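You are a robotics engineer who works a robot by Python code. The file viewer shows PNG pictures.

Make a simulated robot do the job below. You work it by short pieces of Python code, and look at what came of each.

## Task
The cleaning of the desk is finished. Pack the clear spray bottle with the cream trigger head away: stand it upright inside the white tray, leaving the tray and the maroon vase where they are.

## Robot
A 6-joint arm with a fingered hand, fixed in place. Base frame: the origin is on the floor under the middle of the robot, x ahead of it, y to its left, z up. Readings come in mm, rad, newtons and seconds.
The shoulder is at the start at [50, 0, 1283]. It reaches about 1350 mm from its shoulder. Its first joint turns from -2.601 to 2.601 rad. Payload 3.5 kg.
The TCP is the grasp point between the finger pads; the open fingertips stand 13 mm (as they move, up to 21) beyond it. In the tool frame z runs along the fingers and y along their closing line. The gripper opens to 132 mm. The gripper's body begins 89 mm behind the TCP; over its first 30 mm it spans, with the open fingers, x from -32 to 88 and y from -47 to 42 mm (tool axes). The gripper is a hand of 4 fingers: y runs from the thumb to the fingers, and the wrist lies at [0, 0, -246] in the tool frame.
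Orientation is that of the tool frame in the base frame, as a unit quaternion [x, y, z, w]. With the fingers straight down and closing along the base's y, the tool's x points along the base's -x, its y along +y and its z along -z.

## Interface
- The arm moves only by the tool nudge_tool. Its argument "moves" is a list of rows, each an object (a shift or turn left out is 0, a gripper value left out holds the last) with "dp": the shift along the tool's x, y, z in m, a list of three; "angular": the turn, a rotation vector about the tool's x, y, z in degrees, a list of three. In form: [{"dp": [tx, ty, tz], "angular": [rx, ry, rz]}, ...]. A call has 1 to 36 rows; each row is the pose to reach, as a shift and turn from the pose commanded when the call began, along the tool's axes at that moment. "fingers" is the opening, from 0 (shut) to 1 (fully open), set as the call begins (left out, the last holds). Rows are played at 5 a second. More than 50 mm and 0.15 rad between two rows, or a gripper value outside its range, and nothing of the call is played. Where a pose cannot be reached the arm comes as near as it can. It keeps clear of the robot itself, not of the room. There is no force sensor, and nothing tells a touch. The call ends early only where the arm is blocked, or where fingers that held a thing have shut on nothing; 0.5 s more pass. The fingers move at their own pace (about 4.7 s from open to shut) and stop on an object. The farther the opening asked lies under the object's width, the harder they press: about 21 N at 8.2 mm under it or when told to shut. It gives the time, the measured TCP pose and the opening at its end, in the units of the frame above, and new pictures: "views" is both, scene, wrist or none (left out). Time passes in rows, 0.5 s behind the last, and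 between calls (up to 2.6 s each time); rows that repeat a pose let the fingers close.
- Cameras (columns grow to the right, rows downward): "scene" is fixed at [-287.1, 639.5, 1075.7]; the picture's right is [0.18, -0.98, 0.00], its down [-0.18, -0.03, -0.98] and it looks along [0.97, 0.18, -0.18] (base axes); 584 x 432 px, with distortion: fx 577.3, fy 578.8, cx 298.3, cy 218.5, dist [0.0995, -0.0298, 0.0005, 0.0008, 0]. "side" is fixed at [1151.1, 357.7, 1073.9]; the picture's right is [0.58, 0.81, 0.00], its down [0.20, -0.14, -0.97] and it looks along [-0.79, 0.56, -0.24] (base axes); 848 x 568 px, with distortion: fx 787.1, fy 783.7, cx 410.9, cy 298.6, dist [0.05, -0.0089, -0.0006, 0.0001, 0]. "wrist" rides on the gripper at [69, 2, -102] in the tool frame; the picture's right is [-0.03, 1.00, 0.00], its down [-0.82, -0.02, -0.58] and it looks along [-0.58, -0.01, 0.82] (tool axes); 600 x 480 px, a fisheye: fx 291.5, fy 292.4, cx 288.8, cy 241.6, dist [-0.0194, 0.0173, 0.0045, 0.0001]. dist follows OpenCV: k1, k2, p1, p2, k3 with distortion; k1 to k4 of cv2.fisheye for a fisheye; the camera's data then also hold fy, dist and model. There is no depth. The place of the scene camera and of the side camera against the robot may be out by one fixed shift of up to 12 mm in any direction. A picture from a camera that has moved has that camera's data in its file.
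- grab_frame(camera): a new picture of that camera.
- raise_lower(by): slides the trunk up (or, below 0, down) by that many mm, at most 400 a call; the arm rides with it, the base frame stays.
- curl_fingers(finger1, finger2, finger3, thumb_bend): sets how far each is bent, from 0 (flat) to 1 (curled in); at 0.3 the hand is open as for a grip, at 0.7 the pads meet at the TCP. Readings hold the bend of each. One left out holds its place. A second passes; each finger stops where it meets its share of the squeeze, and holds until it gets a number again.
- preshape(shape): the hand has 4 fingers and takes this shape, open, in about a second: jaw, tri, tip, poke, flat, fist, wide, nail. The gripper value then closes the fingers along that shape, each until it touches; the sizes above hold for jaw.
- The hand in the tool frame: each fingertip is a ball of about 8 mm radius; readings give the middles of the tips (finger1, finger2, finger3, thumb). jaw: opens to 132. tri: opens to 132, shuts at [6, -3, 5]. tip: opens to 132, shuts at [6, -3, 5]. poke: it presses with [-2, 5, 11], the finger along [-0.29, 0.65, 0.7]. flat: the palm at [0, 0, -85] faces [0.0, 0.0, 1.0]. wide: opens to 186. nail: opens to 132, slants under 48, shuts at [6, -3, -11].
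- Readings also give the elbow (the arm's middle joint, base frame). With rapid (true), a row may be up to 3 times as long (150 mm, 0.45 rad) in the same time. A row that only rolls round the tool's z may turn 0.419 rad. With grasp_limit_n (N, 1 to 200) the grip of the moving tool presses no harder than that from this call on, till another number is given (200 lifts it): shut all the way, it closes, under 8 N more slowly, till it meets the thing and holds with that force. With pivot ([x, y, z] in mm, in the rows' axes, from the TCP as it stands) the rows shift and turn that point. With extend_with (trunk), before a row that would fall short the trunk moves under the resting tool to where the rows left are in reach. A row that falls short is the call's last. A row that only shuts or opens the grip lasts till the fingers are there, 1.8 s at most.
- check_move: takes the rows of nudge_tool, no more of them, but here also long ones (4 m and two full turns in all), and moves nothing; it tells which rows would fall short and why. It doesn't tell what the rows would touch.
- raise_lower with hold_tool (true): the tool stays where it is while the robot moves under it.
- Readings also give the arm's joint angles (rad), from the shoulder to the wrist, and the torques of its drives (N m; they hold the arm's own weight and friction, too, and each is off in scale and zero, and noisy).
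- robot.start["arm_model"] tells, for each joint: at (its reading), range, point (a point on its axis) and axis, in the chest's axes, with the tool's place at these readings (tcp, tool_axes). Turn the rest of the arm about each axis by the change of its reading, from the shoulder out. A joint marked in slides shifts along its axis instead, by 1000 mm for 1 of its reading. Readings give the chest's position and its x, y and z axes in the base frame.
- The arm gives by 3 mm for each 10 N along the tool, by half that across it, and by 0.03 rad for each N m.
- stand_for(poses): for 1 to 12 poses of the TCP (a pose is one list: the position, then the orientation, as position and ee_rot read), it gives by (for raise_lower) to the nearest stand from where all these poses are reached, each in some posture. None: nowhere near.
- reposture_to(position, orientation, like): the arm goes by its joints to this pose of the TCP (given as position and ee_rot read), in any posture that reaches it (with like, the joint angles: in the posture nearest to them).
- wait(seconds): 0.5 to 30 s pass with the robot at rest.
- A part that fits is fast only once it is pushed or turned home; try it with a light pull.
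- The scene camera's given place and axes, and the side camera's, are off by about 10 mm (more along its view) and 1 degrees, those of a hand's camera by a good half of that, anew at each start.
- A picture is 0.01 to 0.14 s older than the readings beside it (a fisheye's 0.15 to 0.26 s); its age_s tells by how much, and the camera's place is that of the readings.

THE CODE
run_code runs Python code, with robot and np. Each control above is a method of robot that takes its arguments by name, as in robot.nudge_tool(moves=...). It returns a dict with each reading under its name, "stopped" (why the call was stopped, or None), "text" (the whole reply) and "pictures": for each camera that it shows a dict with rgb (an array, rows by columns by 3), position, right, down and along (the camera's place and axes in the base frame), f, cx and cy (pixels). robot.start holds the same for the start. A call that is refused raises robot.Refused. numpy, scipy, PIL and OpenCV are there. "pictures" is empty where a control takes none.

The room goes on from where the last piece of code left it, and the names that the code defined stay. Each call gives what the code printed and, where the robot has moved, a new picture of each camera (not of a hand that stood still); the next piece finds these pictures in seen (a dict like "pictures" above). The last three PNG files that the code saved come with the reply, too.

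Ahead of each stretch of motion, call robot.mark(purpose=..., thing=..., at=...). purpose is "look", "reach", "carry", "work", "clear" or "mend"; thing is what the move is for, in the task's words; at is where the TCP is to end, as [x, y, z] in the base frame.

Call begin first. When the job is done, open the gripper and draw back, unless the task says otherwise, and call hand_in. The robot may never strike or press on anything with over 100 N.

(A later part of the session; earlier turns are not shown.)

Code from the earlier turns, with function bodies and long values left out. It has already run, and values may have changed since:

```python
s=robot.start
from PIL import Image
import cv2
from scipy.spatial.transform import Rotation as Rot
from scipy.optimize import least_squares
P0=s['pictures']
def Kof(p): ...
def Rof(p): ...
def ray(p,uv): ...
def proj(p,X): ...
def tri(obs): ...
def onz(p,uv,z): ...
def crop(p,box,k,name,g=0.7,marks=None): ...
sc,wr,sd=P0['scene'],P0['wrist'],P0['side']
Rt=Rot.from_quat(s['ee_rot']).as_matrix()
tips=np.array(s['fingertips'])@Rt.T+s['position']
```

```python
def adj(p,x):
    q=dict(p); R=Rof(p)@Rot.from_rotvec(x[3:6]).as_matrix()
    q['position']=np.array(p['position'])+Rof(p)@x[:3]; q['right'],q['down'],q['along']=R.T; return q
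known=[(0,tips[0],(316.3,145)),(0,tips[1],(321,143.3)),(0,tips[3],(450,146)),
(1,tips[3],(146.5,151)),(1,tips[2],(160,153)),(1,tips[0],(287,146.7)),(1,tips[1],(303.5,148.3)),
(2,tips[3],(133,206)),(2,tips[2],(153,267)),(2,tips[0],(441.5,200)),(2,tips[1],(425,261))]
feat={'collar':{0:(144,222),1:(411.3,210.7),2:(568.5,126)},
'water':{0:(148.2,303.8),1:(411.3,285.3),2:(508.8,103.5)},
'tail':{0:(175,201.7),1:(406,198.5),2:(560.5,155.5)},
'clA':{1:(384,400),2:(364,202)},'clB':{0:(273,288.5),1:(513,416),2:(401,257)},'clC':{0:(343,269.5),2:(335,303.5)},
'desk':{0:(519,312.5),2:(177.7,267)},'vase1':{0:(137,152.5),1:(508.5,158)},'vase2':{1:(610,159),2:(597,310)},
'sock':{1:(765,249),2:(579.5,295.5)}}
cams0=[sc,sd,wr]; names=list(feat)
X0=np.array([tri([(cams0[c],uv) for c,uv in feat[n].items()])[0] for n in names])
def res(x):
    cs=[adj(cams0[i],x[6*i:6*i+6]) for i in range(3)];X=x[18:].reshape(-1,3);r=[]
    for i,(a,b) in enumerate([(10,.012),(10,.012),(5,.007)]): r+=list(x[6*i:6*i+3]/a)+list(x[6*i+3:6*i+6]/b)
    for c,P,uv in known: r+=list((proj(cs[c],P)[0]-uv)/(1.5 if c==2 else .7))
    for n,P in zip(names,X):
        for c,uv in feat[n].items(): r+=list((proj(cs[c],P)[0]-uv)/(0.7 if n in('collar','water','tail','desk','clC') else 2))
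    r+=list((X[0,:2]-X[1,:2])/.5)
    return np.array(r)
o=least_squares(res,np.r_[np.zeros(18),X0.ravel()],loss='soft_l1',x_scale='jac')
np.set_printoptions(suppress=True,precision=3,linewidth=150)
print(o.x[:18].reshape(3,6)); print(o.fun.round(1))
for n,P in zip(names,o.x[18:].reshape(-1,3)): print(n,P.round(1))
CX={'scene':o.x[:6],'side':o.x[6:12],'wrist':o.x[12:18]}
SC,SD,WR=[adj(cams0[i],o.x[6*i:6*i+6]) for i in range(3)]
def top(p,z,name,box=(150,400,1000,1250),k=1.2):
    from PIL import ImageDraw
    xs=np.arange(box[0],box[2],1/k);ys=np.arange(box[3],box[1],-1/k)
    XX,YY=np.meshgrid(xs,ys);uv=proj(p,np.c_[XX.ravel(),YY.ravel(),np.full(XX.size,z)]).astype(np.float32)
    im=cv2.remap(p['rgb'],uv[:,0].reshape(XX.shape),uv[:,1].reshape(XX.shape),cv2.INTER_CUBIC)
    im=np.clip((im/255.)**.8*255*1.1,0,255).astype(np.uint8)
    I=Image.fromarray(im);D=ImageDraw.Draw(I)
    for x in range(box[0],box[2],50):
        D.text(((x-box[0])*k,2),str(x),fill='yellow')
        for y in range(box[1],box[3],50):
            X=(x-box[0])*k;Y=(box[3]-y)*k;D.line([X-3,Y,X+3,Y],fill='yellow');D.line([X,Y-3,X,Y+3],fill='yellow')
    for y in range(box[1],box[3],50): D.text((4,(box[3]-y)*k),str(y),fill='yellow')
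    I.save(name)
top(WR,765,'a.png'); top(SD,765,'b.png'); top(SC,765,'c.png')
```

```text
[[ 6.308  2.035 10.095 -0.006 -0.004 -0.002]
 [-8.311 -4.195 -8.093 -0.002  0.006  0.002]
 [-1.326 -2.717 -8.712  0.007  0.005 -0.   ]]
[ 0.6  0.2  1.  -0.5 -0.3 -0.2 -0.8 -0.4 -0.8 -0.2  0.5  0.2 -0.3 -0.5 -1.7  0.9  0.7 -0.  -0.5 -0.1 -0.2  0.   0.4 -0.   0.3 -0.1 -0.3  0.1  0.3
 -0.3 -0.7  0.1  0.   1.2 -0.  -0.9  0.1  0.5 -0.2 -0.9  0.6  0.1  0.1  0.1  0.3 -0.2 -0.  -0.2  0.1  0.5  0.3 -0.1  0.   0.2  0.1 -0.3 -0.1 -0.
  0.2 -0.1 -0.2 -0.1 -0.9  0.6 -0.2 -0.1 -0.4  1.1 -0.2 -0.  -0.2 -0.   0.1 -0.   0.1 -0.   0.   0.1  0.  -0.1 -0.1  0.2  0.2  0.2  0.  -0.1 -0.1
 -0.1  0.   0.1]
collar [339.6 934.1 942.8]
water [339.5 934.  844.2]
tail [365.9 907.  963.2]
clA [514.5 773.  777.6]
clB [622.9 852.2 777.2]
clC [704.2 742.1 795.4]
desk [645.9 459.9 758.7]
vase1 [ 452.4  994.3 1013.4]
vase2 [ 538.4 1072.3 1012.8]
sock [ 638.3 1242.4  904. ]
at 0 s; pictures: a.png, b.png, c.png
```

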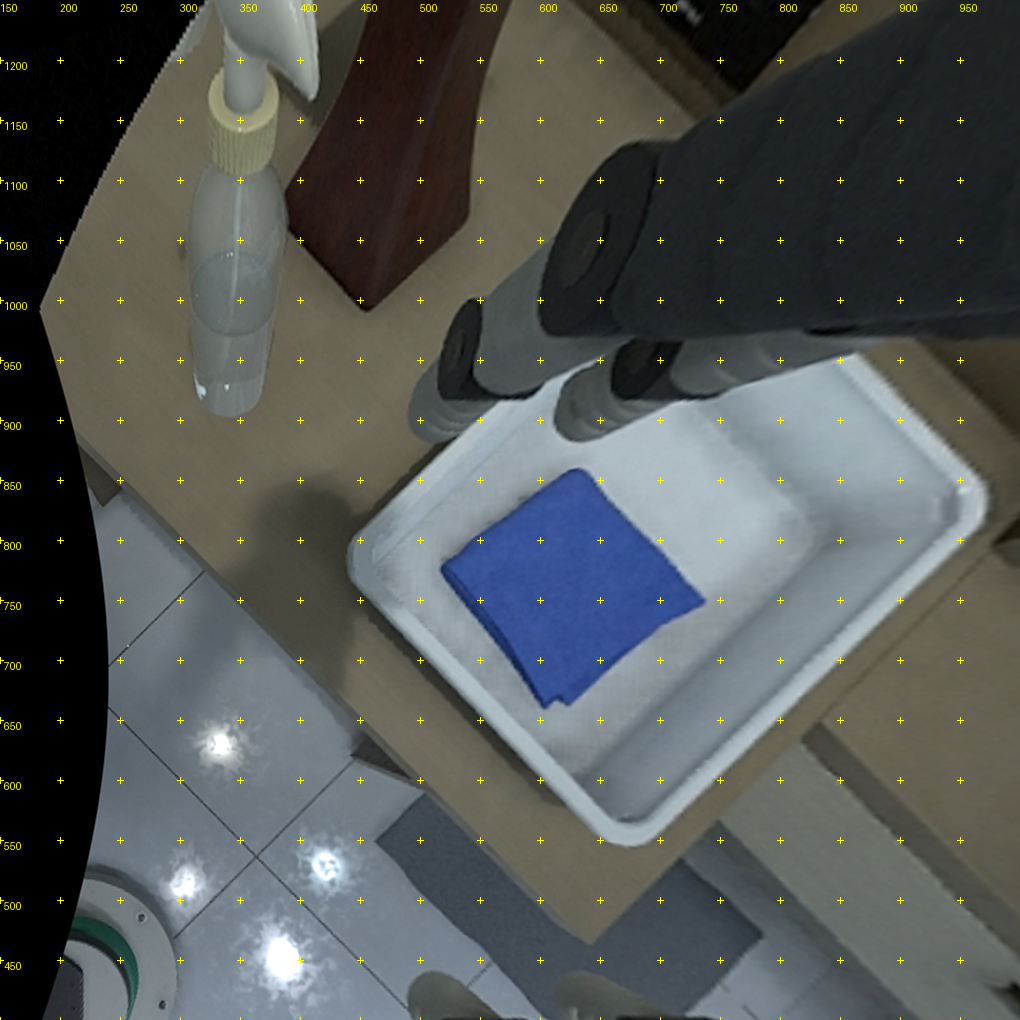

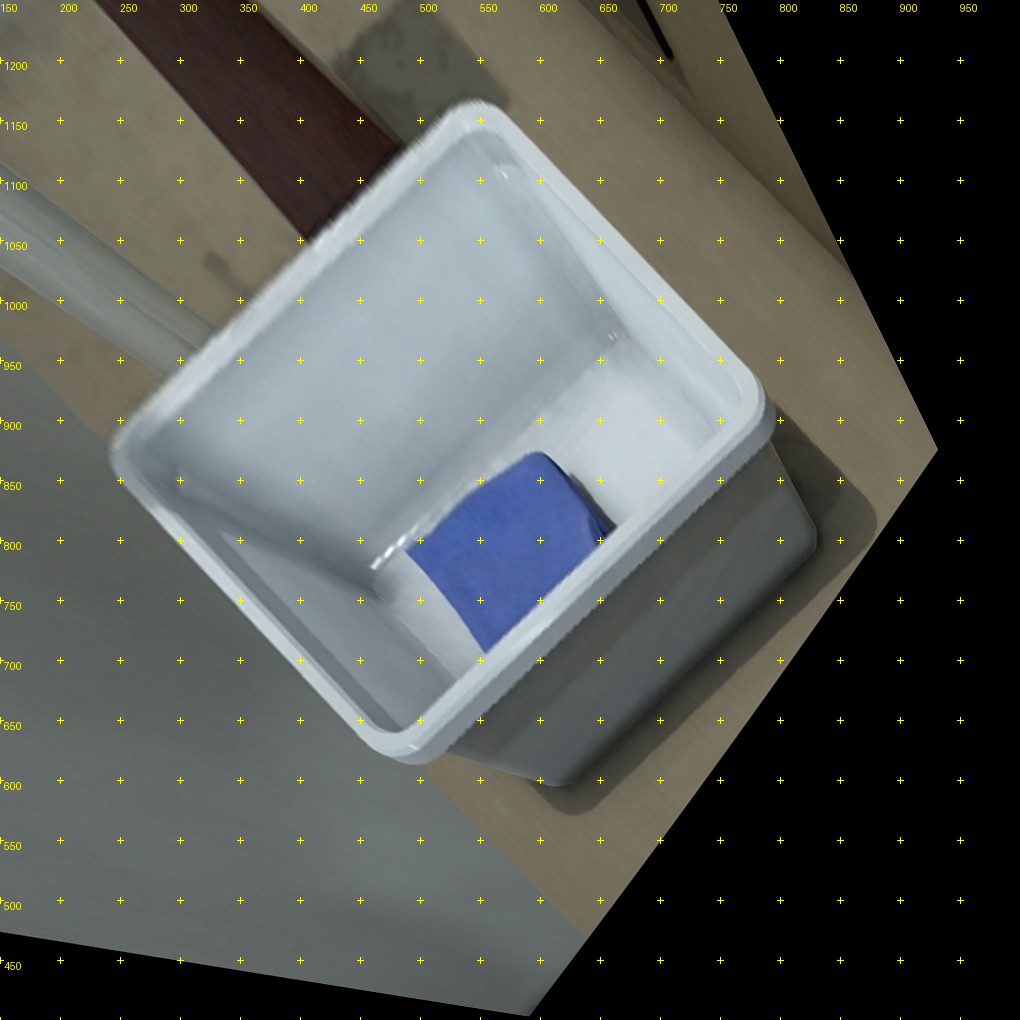

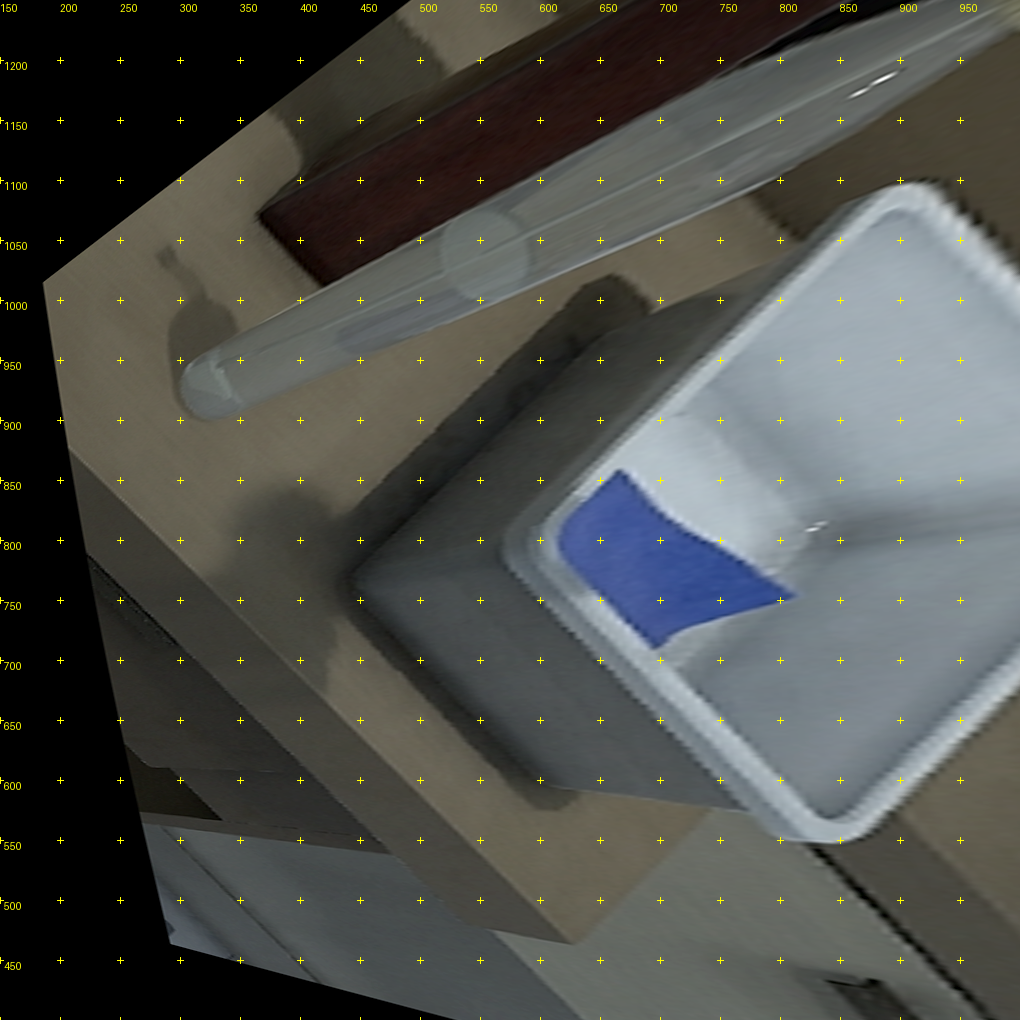

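```python
B=np.array([339.5,934.0]); SH=np.array([50.,0])
def onaxis(p,uv,B):
    o,d=ray(p,uv); t=np.dot(B-o[:2],d[:2])/np.dot(d[:2],d[:2]); X=o+d*t
    return round(float(np.linalg.norm(X[:2]-B)),1),round(float(X[2]),1)
for uv in [(413,165.5),(399,215),(424,215),(402,228),(393,243),(390,255),(389,270),(389,285),(434,285),(433.5,265),(390,330),(432.5,330)]: print(uv,onaxis(SD,uv,B))
for uv in [(121,275),(173,275),(123,310),(174.5,305),(125,365),(175,362)]: print(uv,onaxis(SC,uv,B))
for z in(755,758,761): print(z,onz(SC,(148,382),z),onz(WR,(457,92),z),onz(SC,(57,351),z),onz(WR,(489,168),z))
def Rgrasp(az,pitch):
    r=np.array([np.cos(az),np.sin(az),0]);u=np.array([0,0,1.])
    z=r*np.cos(pitch)-u*np.sin(pitch); x=r*np.sin(pitch)+u*np.cos(pitch)
    return np.c_[x,np.cross(z,x),z]
def rows(p0,R0,poses):
    return [{'dp':list(map(float,R0.T@(np.array(p)-p0)/1000)),'angular':list(map(float,np.degrees(Rot.from_matrix(R0.T@R).as_rotvec())))} for p,R in poses]
def fk(az,rw,zw,pitch,roll):
    R=Rgrasp(az,pitch)@Rot.from_rotvec([0,0,roll]).as_matrix()
    W=np.r_[SH+rw*np.array([np.cos(az),np.sin(az)]),zw]
    return W+246*R[:,2],R
p0=np.array(s['position']);R0=Rt
q0=np.array([1.086,753,1282.5,np.pi/2,-2.056]); print(fk(*q0))
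azB=np.arctan2(*(B-SH)[::-1]); rB=np.linalg.norm(B-SH); pit=np.radians(18)
q1=np.array([azB,rB-90-246*np.cos(pit),862+246*np.sin(pit),pit,0])
N=24
poses=[fk(*(q0+(q1-q0)*i/N)) for i in range(1,N+1)]
print(robot.check_move(moves=rows(p0,R0,poses))['text'])
print(robot.check_move(moves=[{'dp':[0,0,.02*i]} for i in range(1,10)])['text'])
pp,RR=fk(*q1)
print(robot.stand_for(poses=[list(pp)+list(Rot.from_matrix(RR).as_quat())])['text'])
top(WR,828,'a.png'); top(SD,828,'b.png'); top(SC,828,'c.png')
```

```text
(413, 165.5) (2.2, 1000.0)
(399, 215) (15.7, 937.4)
(424, 215) (16.2, 937.4)
(402, 228) (11.9, 920.6)
(393, 243) (23.6, 901.1)
(390, 255) (27.6, 885.3)
(389, 270) (29.0, 865.4)
(389, 285) (29.2, 845.3)
(434, 285) (29.7, 845.3)
(433.5, 265) (28.8, 872.0)
(390, 330) (28.3, 783.7)
(432.5, 330) (28.1, 783.7)
(121, 275) (28.7, 882.0)
(173, 275) (29.7, 877.4)
(123, 310) (28.5, 839.6)
(174.5, 305) (30.2, 840.1)
(125, 365) (29.1, 771.6)
(175, 362) (28.6, 767.9)
755 [321.  929.1 755. ] [344.  909.1 755. ] [ 384.4 1086.2  755. ] [457.2 998.9 755. ]
758 [315.3 926.3 758. ] [343.8 907.2 758. ] [ 378.2 1082.   758. ] [456.2 996.4 758. ]
761 [309.7 923.5 761. ] [343.7 905.4 761. ] [ 371.9 1077.7  761. ] [455.2 993.8 761. ]
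(array([ 400.919,  666.232, 1036.5  ]), array([[-1., -0.,  0.],
       [-0.,  1.,  0.],
       [-0.,  0., -1.]]))
would fall short: row 1, 2, 3, 4, 5, 6, 7, 8, 9, 10, 11, 12, 13, 14, 15, 16, 17, 18, 19, 20, 21, 22, 23, 24 (row 1: the arm can't take that pose from this posture; short by 17.0 mm and 0.087 rad; no clear posture reaches the last pose from here; with extend_with the robot looks for a place from which the rows are in reach)
fingertips at the last pose, as now bent (base frame): [[388.0, 837.0, 877.0], [385.0, 826.0, 843.0], [243.0, 870.0, 843.0], [247.0, 881.0, 877.0]]
would fall short: row 1, 2, 3, 4, 5, 6, 7, 8, 9 (row 1: the arm can't take that pose from this posture; short by 20.0 mm and 0.0 rad; no clear posture reaches the last pose from here; with extend_with the robot looks for a place from which the rows are in reach)
fingertips at the last pose, as now bent (base frame): [[383.0, 741.0, 851.0], [419.0, 741.0, 851.0], [419.0, 593.0, 851.0], [383.0, 593.0, 851.0]]
by: None
at 0 s; pictures: scene, wrist, side, a.png, b.png, c.png
```

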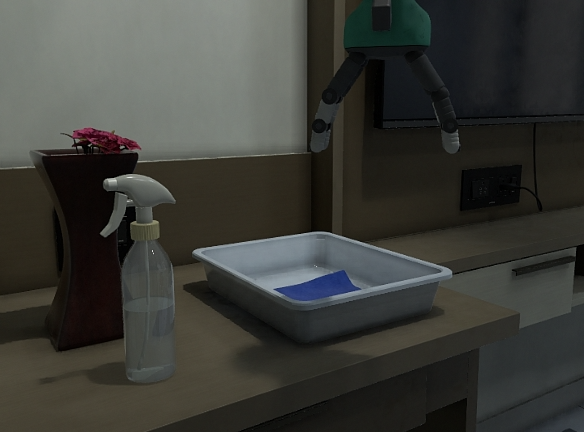

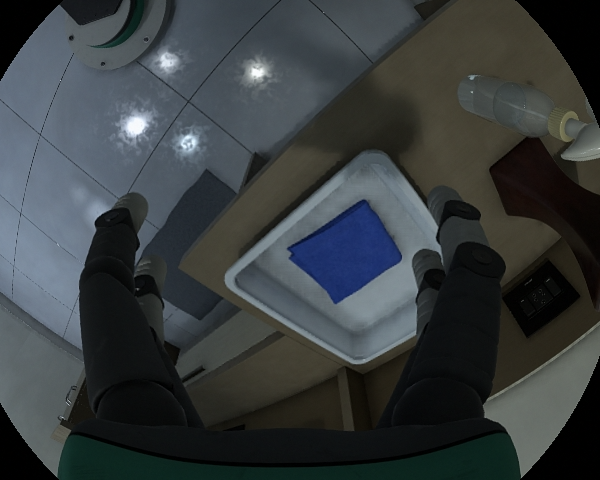

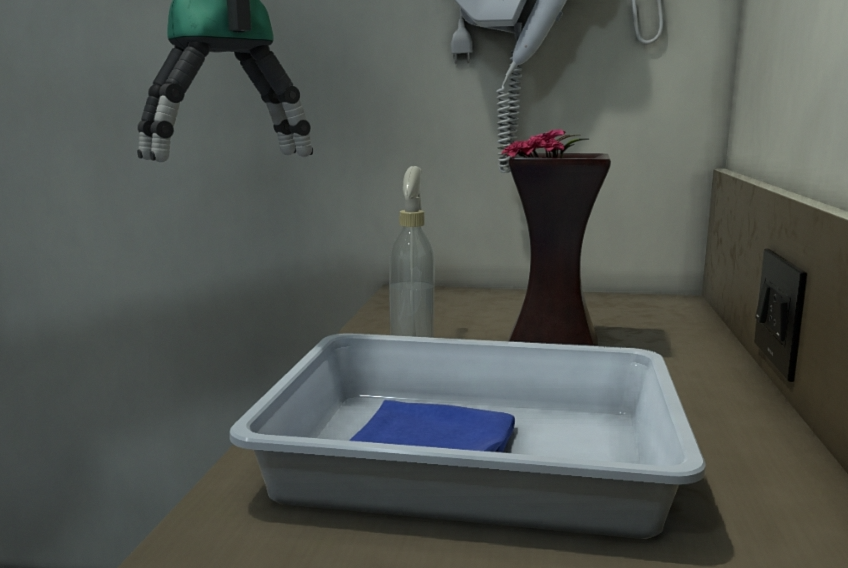

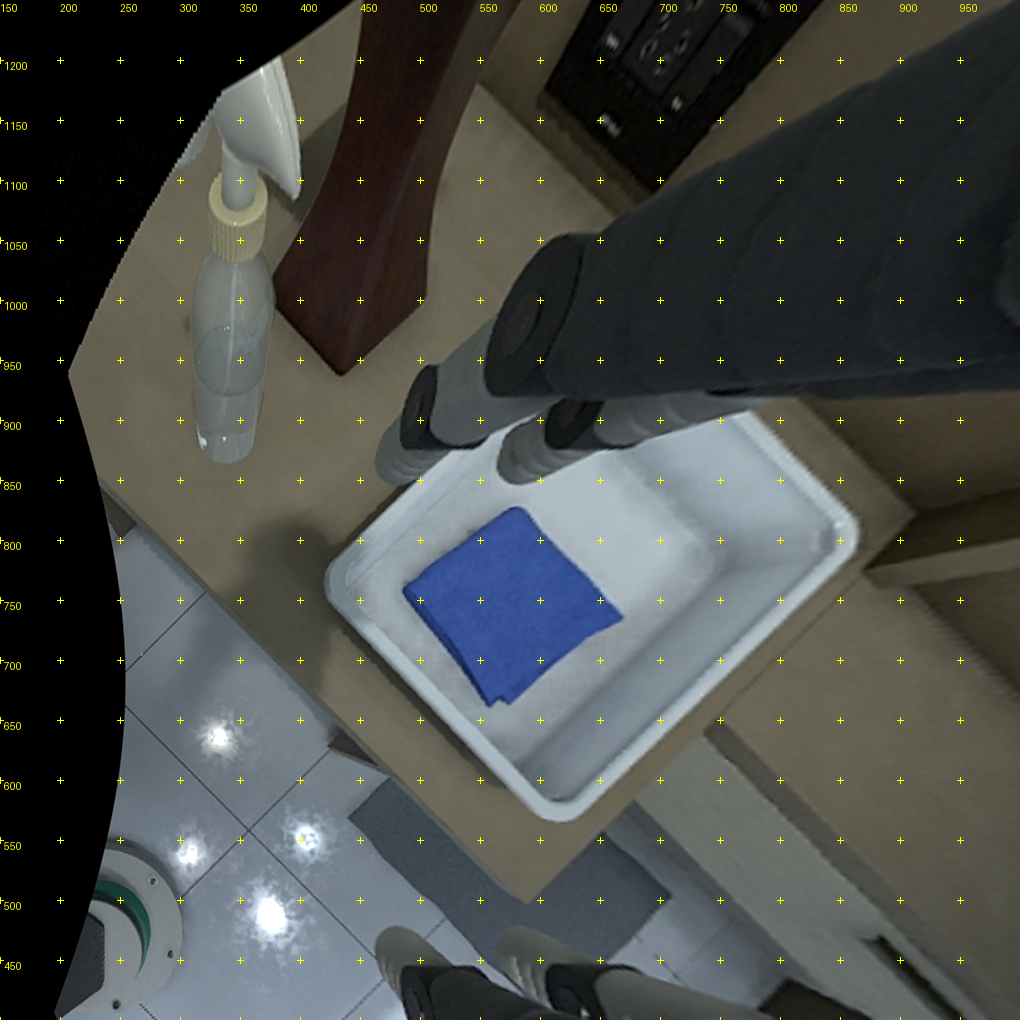

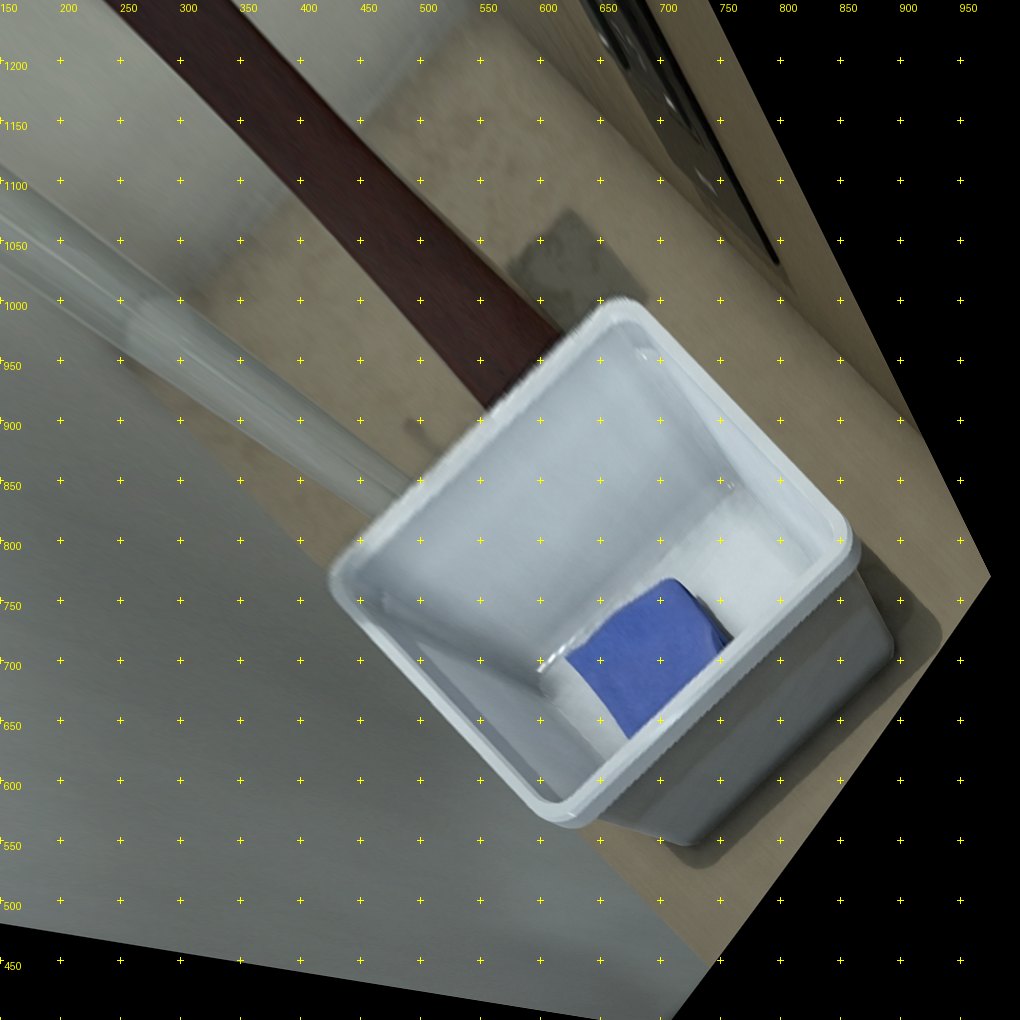

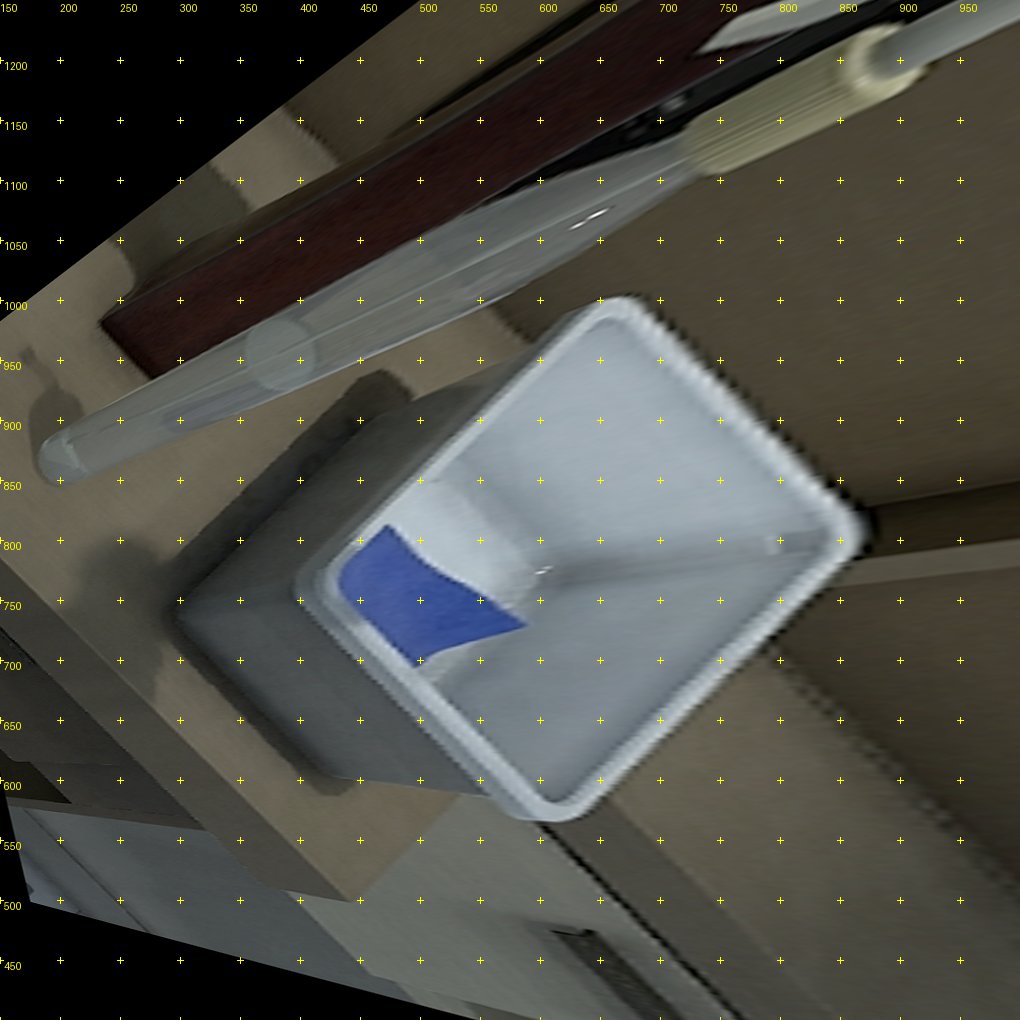

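```python
pit=np.radians(15)
W0=p0-246*R0[:,2]; print(W0)
q0=np.array([np.arctan2(W0[1],W0[0]-50),np.linalg.norm(W0[:2]-SH),W0[2],np.pi/2,0])
q0[4]=Rot.from_matrix(Rgrasp(q0[0],q0[3]).T@R0).as_rotvec()[2]
q1=np.array([azB,rB-85-246*np.cos(pit),W0[2],pit,0]); print(q0,q1)
def ease(N,a=0.2):
    t=(np.arange(N)+.5)/N; v=np.minimum(1,np.minimum(t,1-t)/a); return np.cumsum(v)/v.sum()
poses=[fk(*(q0+(q1-q0)*u)) for u in ease(22)]
def steps(p0,R0,poses):
    L=[(p0,R0)]+poses
    return max(np.linalg.norm(a[0]-b[0]) for a,b in zip(L,L[1:])),max(Rot.from_matrix(a[1].T@b[1]).magnitude() for a,b in zip(L,L[1:]))
print(steps(p0,R0,poses)); print(np.array([p for p,_ in poses]).round())
mv=rows(p0,R0,poses)
print(robot.check_move(moves=mv)['text'])
# further: grasp and place at the same height
T=np.array([697.,850.]); azT=np.arctan2(*(T-SH)[::-1]); rT=np.linalg.norm(T-SH)
ex=[fk(azB,rB+5-246*np.cos(pit),W0[2],pit,0)]+[fk(azB+(azT-azB)*u,rB+(rT-rB)*u+5-246*np.cos(pit),W0[2],pit,0) for u in np.linspace(.1,1,10)]
print(robot.check_move(moves=rows(p0,R0,poses+ex))['text'])
```

```text
[ 400.2  666.3 1282.5]
[   1.087  752.726 1282.5      1.571   -2.057] [   1.27   655.22  1282.5      0.262    0.   ]
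(np.float64(19.09834558100499), 0.13487255900666614)
[[ 400.  668. 1037.]
 [ 400.  673. 1037.]
 [ 399.  682. 1037.]
 [ 398.  693. 1039.]
 [ 396.  708. 1042.]
 [ 394.  723. 1046.]
 [ 391.  737. 1052.]
 [ 388.  751. 1059.]
 [ 385.  764. 1067.]
 [ 381.  777. 1077.]
 [ 376.  789. 1087.]
 [ 371.  800. 1099.]
 [ 366.  811. 1112.]
 [ 360.  820. 1125.]
 [ 353.  828. 1140.]
 [ 346.  836. 1155.]
 [ 338.  842. 1171.]
 [ 330.  847. 1187.]
 [ 323.  850. 1201.]
 [ 318.  852. 1211.]
 [ 315.  853. 1217.]
 [ 314.  853. 1219.]]
every row is in reach
fingertips at the last pose, as now bent (base frame): [[389.0, 841.0, 1235.0], [386.0, 832.0, 1200.0], [245.0, 876.0, 1200.0], [248.0, 885.0, 1235.0]]
every row is in reach
fingertips at the last pose, as now bent (base frame): [[766.0, 817.0, 1235.0], [760.0, 809.0, 1200.0], [643.0, 899.0, 1200.0], [648.0, 907.0, 1235.0]]
at 0 s; pictures: scene, wrist, side
```

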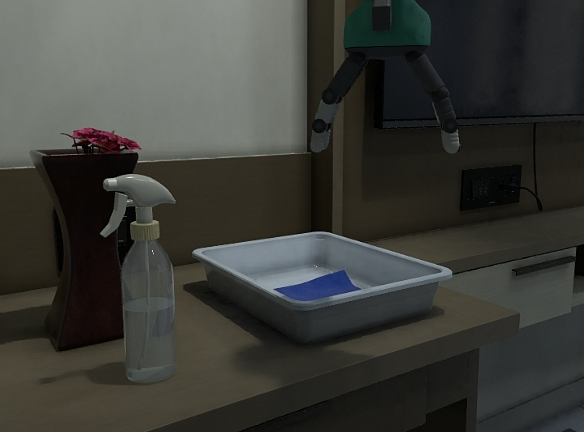

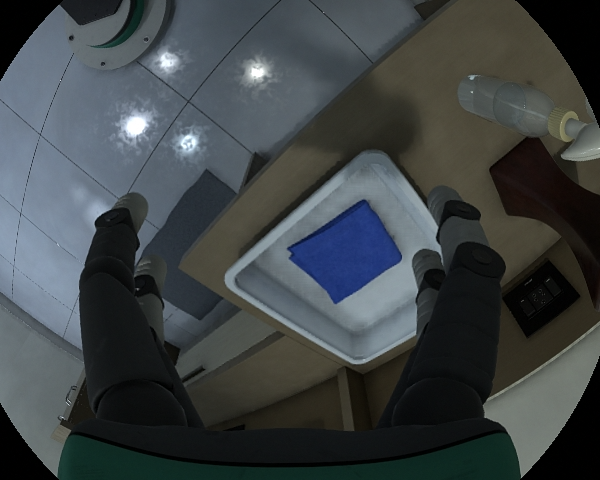

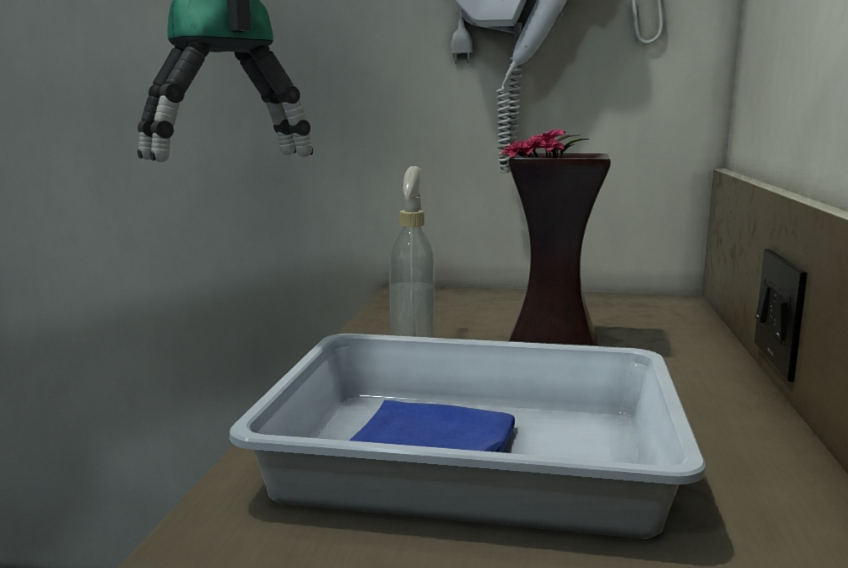

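```python
robot.mark(purpose='reach',thing='clear spray bottle',at=[float(v) for v in poses[-1][0].round()])
r=robot.nudge_tool(moves=mv,fingers=0.8)
print(r['text'])
pc,Rc=poses[-1]; qc=q1.copy()
```

```text
t: 4.7
position: [315.1, 854.4, 1218.6]
ee_rot: [0.639, 0.472, 0.489, -0.36]
grip_width: 103.6
shape: jaw
bend: [0.38, 0.38, 0.38, 0.39]
fingertips: [[18.5, 60.5, 4.6], [-18.0, 60.8, 4.7], [-18.0, -59.8, 5.1], [17.7, -59.2, 5.6]]
joint angles: [-1.267, 0.0, 0.086, 0.091, 0.016, -0.265, 1.553]
joint torques: [-0.03, -0.01, 0.3, -0.06, -0.03, 1.1, 0.0]
elbow: [216.1, 528.8, 1282.5]
joints allow a turn about the tool's z of: [1.396, -4.538]
trunk travel left (down, up): [-948.0, 22.0]
chest position: [-0.4, -0.2, 1282.3]
chest axes: [[1.0, 0.0, 0.0001], [0.0, 1.0, 0.0], [-0.0001, 0.0, 1.0]]
at 5 s; pictures: scene, wrist, side
```

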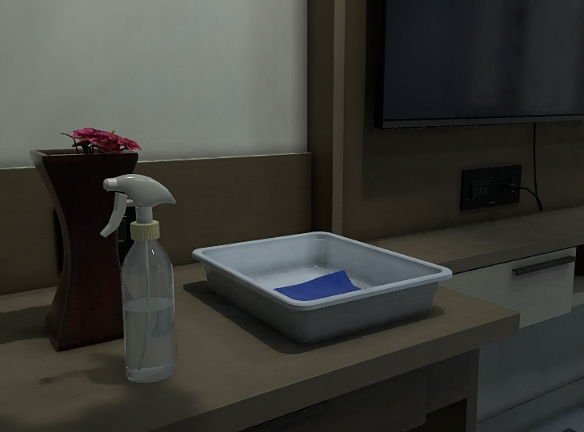

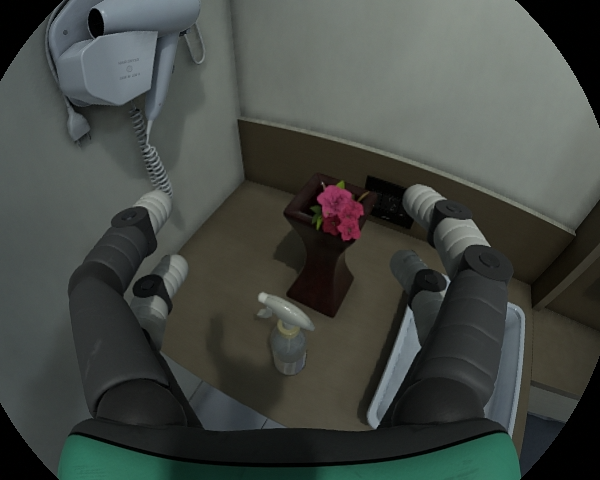

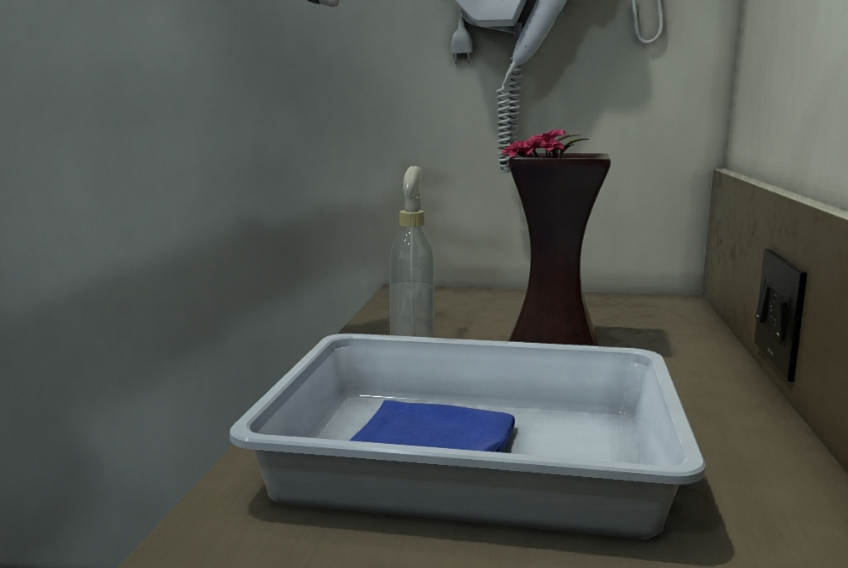

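```python
W1=adj(seen['wrist'],CX['wrist']); w1raw=seen['wrist']
def ring(c,z,rad,n=24): 
    a=np.linspace(0,2*np.pi,n,endpoint=False); return np.c_[c[0]+rad*np.cos(a),c[1]+rad*np.sin(a),np.full(n,z)]
M=np.r_[ring(B,760,28),ring(B,942.8,16,12),[[365.9,907,963.2]],[[452.4,994.3,1013.4]]]
crop(W1,(230,160,400,400),5,'a.png',marks=proj(W1,M))
```

```text
at 5 s; pictures: a.png
```

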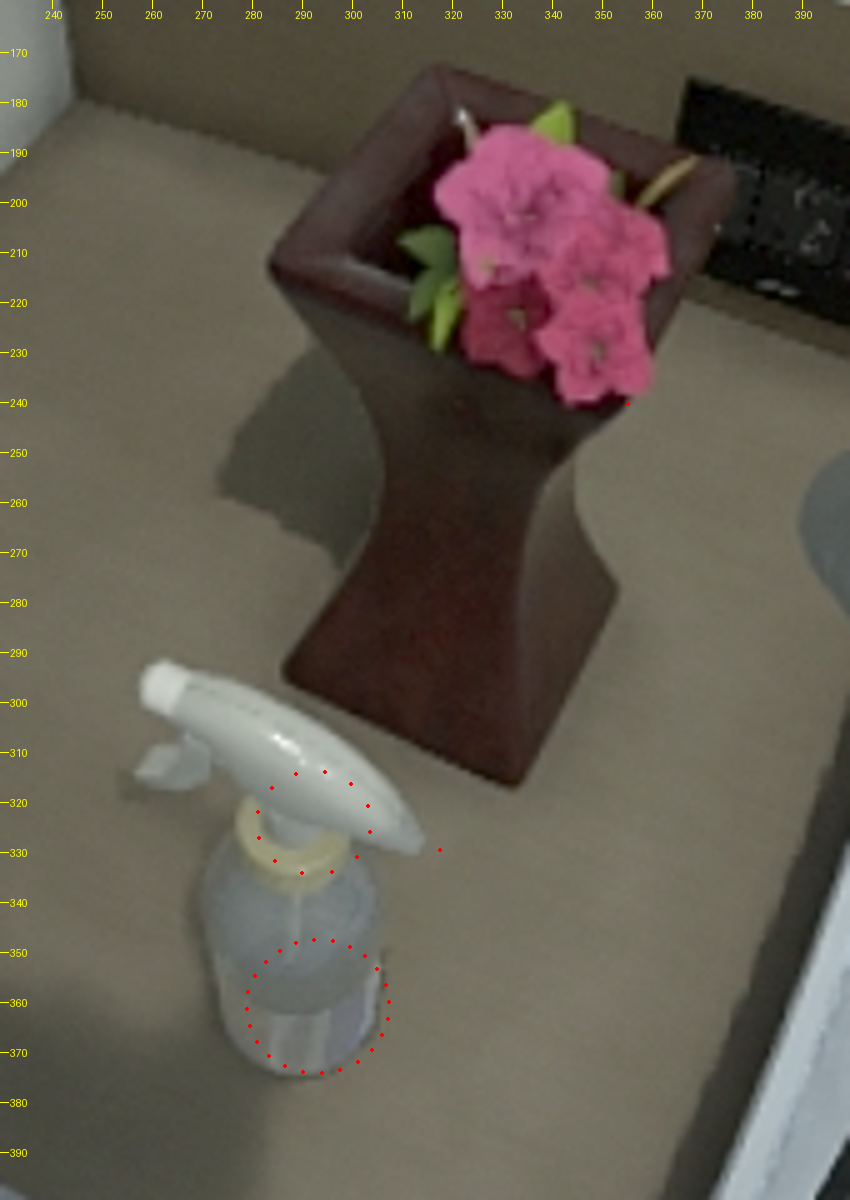

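```python
robot.mark(purpose='reach',thing='clear spray bottle',at=[314,853,858])
r=robot.raise_lower(by=-360)
print(r['text'])
```

```text
t: 9.1
position: [316.6, 853.4, 858.3]
ee_rot: [0.638, 0.473, 0.489, -0.36]
grip_width: 103.6
shape: jaw
bend: [0.38, 0.38, 0.38, 0.39]
fingertips: [[18.5, 60.5, 4.6], [-18.0, 60.8, 4.7], [-18.0, -59.8, 5.1], [17.7, -59.2, 5.6]]
joint angles: [-1.267, 0.0, 0.086, 0.091, 0.016, -0.264, 1.552]
joint torques: [0.3, 0.03, -0.28, -0.28, 0.09, 1.03, -0.04]
elbow: [216.0, 530.7, 924.1]
trunk travel left (down, up): [-588.0, 382.0]
chest position: [0.2, 0.5, 921.6]
chest axes: [[1.0, 0.0, 0.0], [0.0, 1.0, 0.0], [0.0, 0.0, 1.0]]
at 9 s; pictures: scene, wrist, side
```

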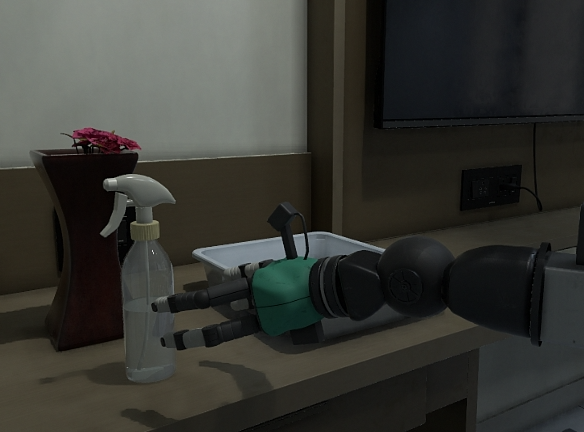

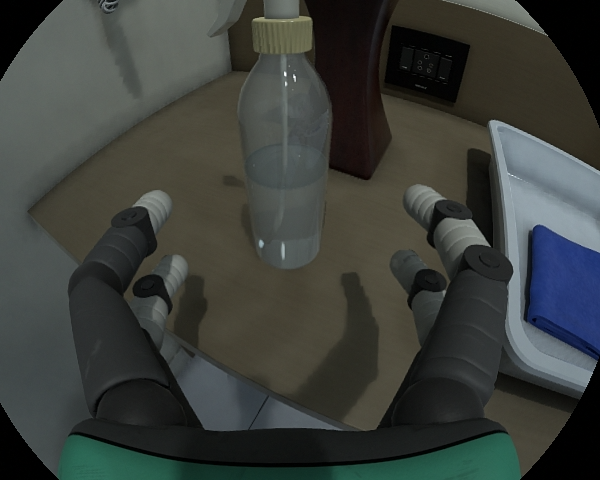

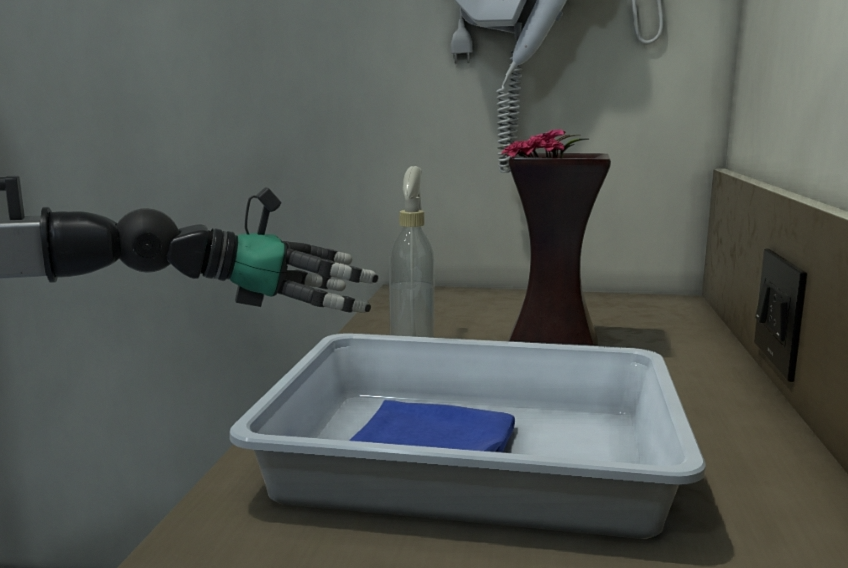

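```python
S2=dict(seen); r2=r
W2=adj(seen['wrist'],CX['wrist']); SC2=adj(seen['scene'],CX['scene']); SD2=adj(seen['side'],CX['side'])
R2=Rot.from_quat(r['ee_rot']).as_matrix(); tips2=np.array(r['fingertips'])@R2.T+r['position']
M=np.r_[ring(B,760,28),ring(B,844.2,28),ring(B,942.8,16,12),tips2,[[514.5,773,777.6],[622.9,852.2,777.2]]]
crop(W2,(120,0,600,380),3,'a.png',marks=proj(W2,M))
crop(SC2,(100,190,360,390),5,'b.png',marks=proj(SC2,M))
crop(SD2,(190,160,450,345),5,'c.png',marks=proj(SD2,M))
```

```text
at 9 s; pictures: a.png, b.png, c.png
```

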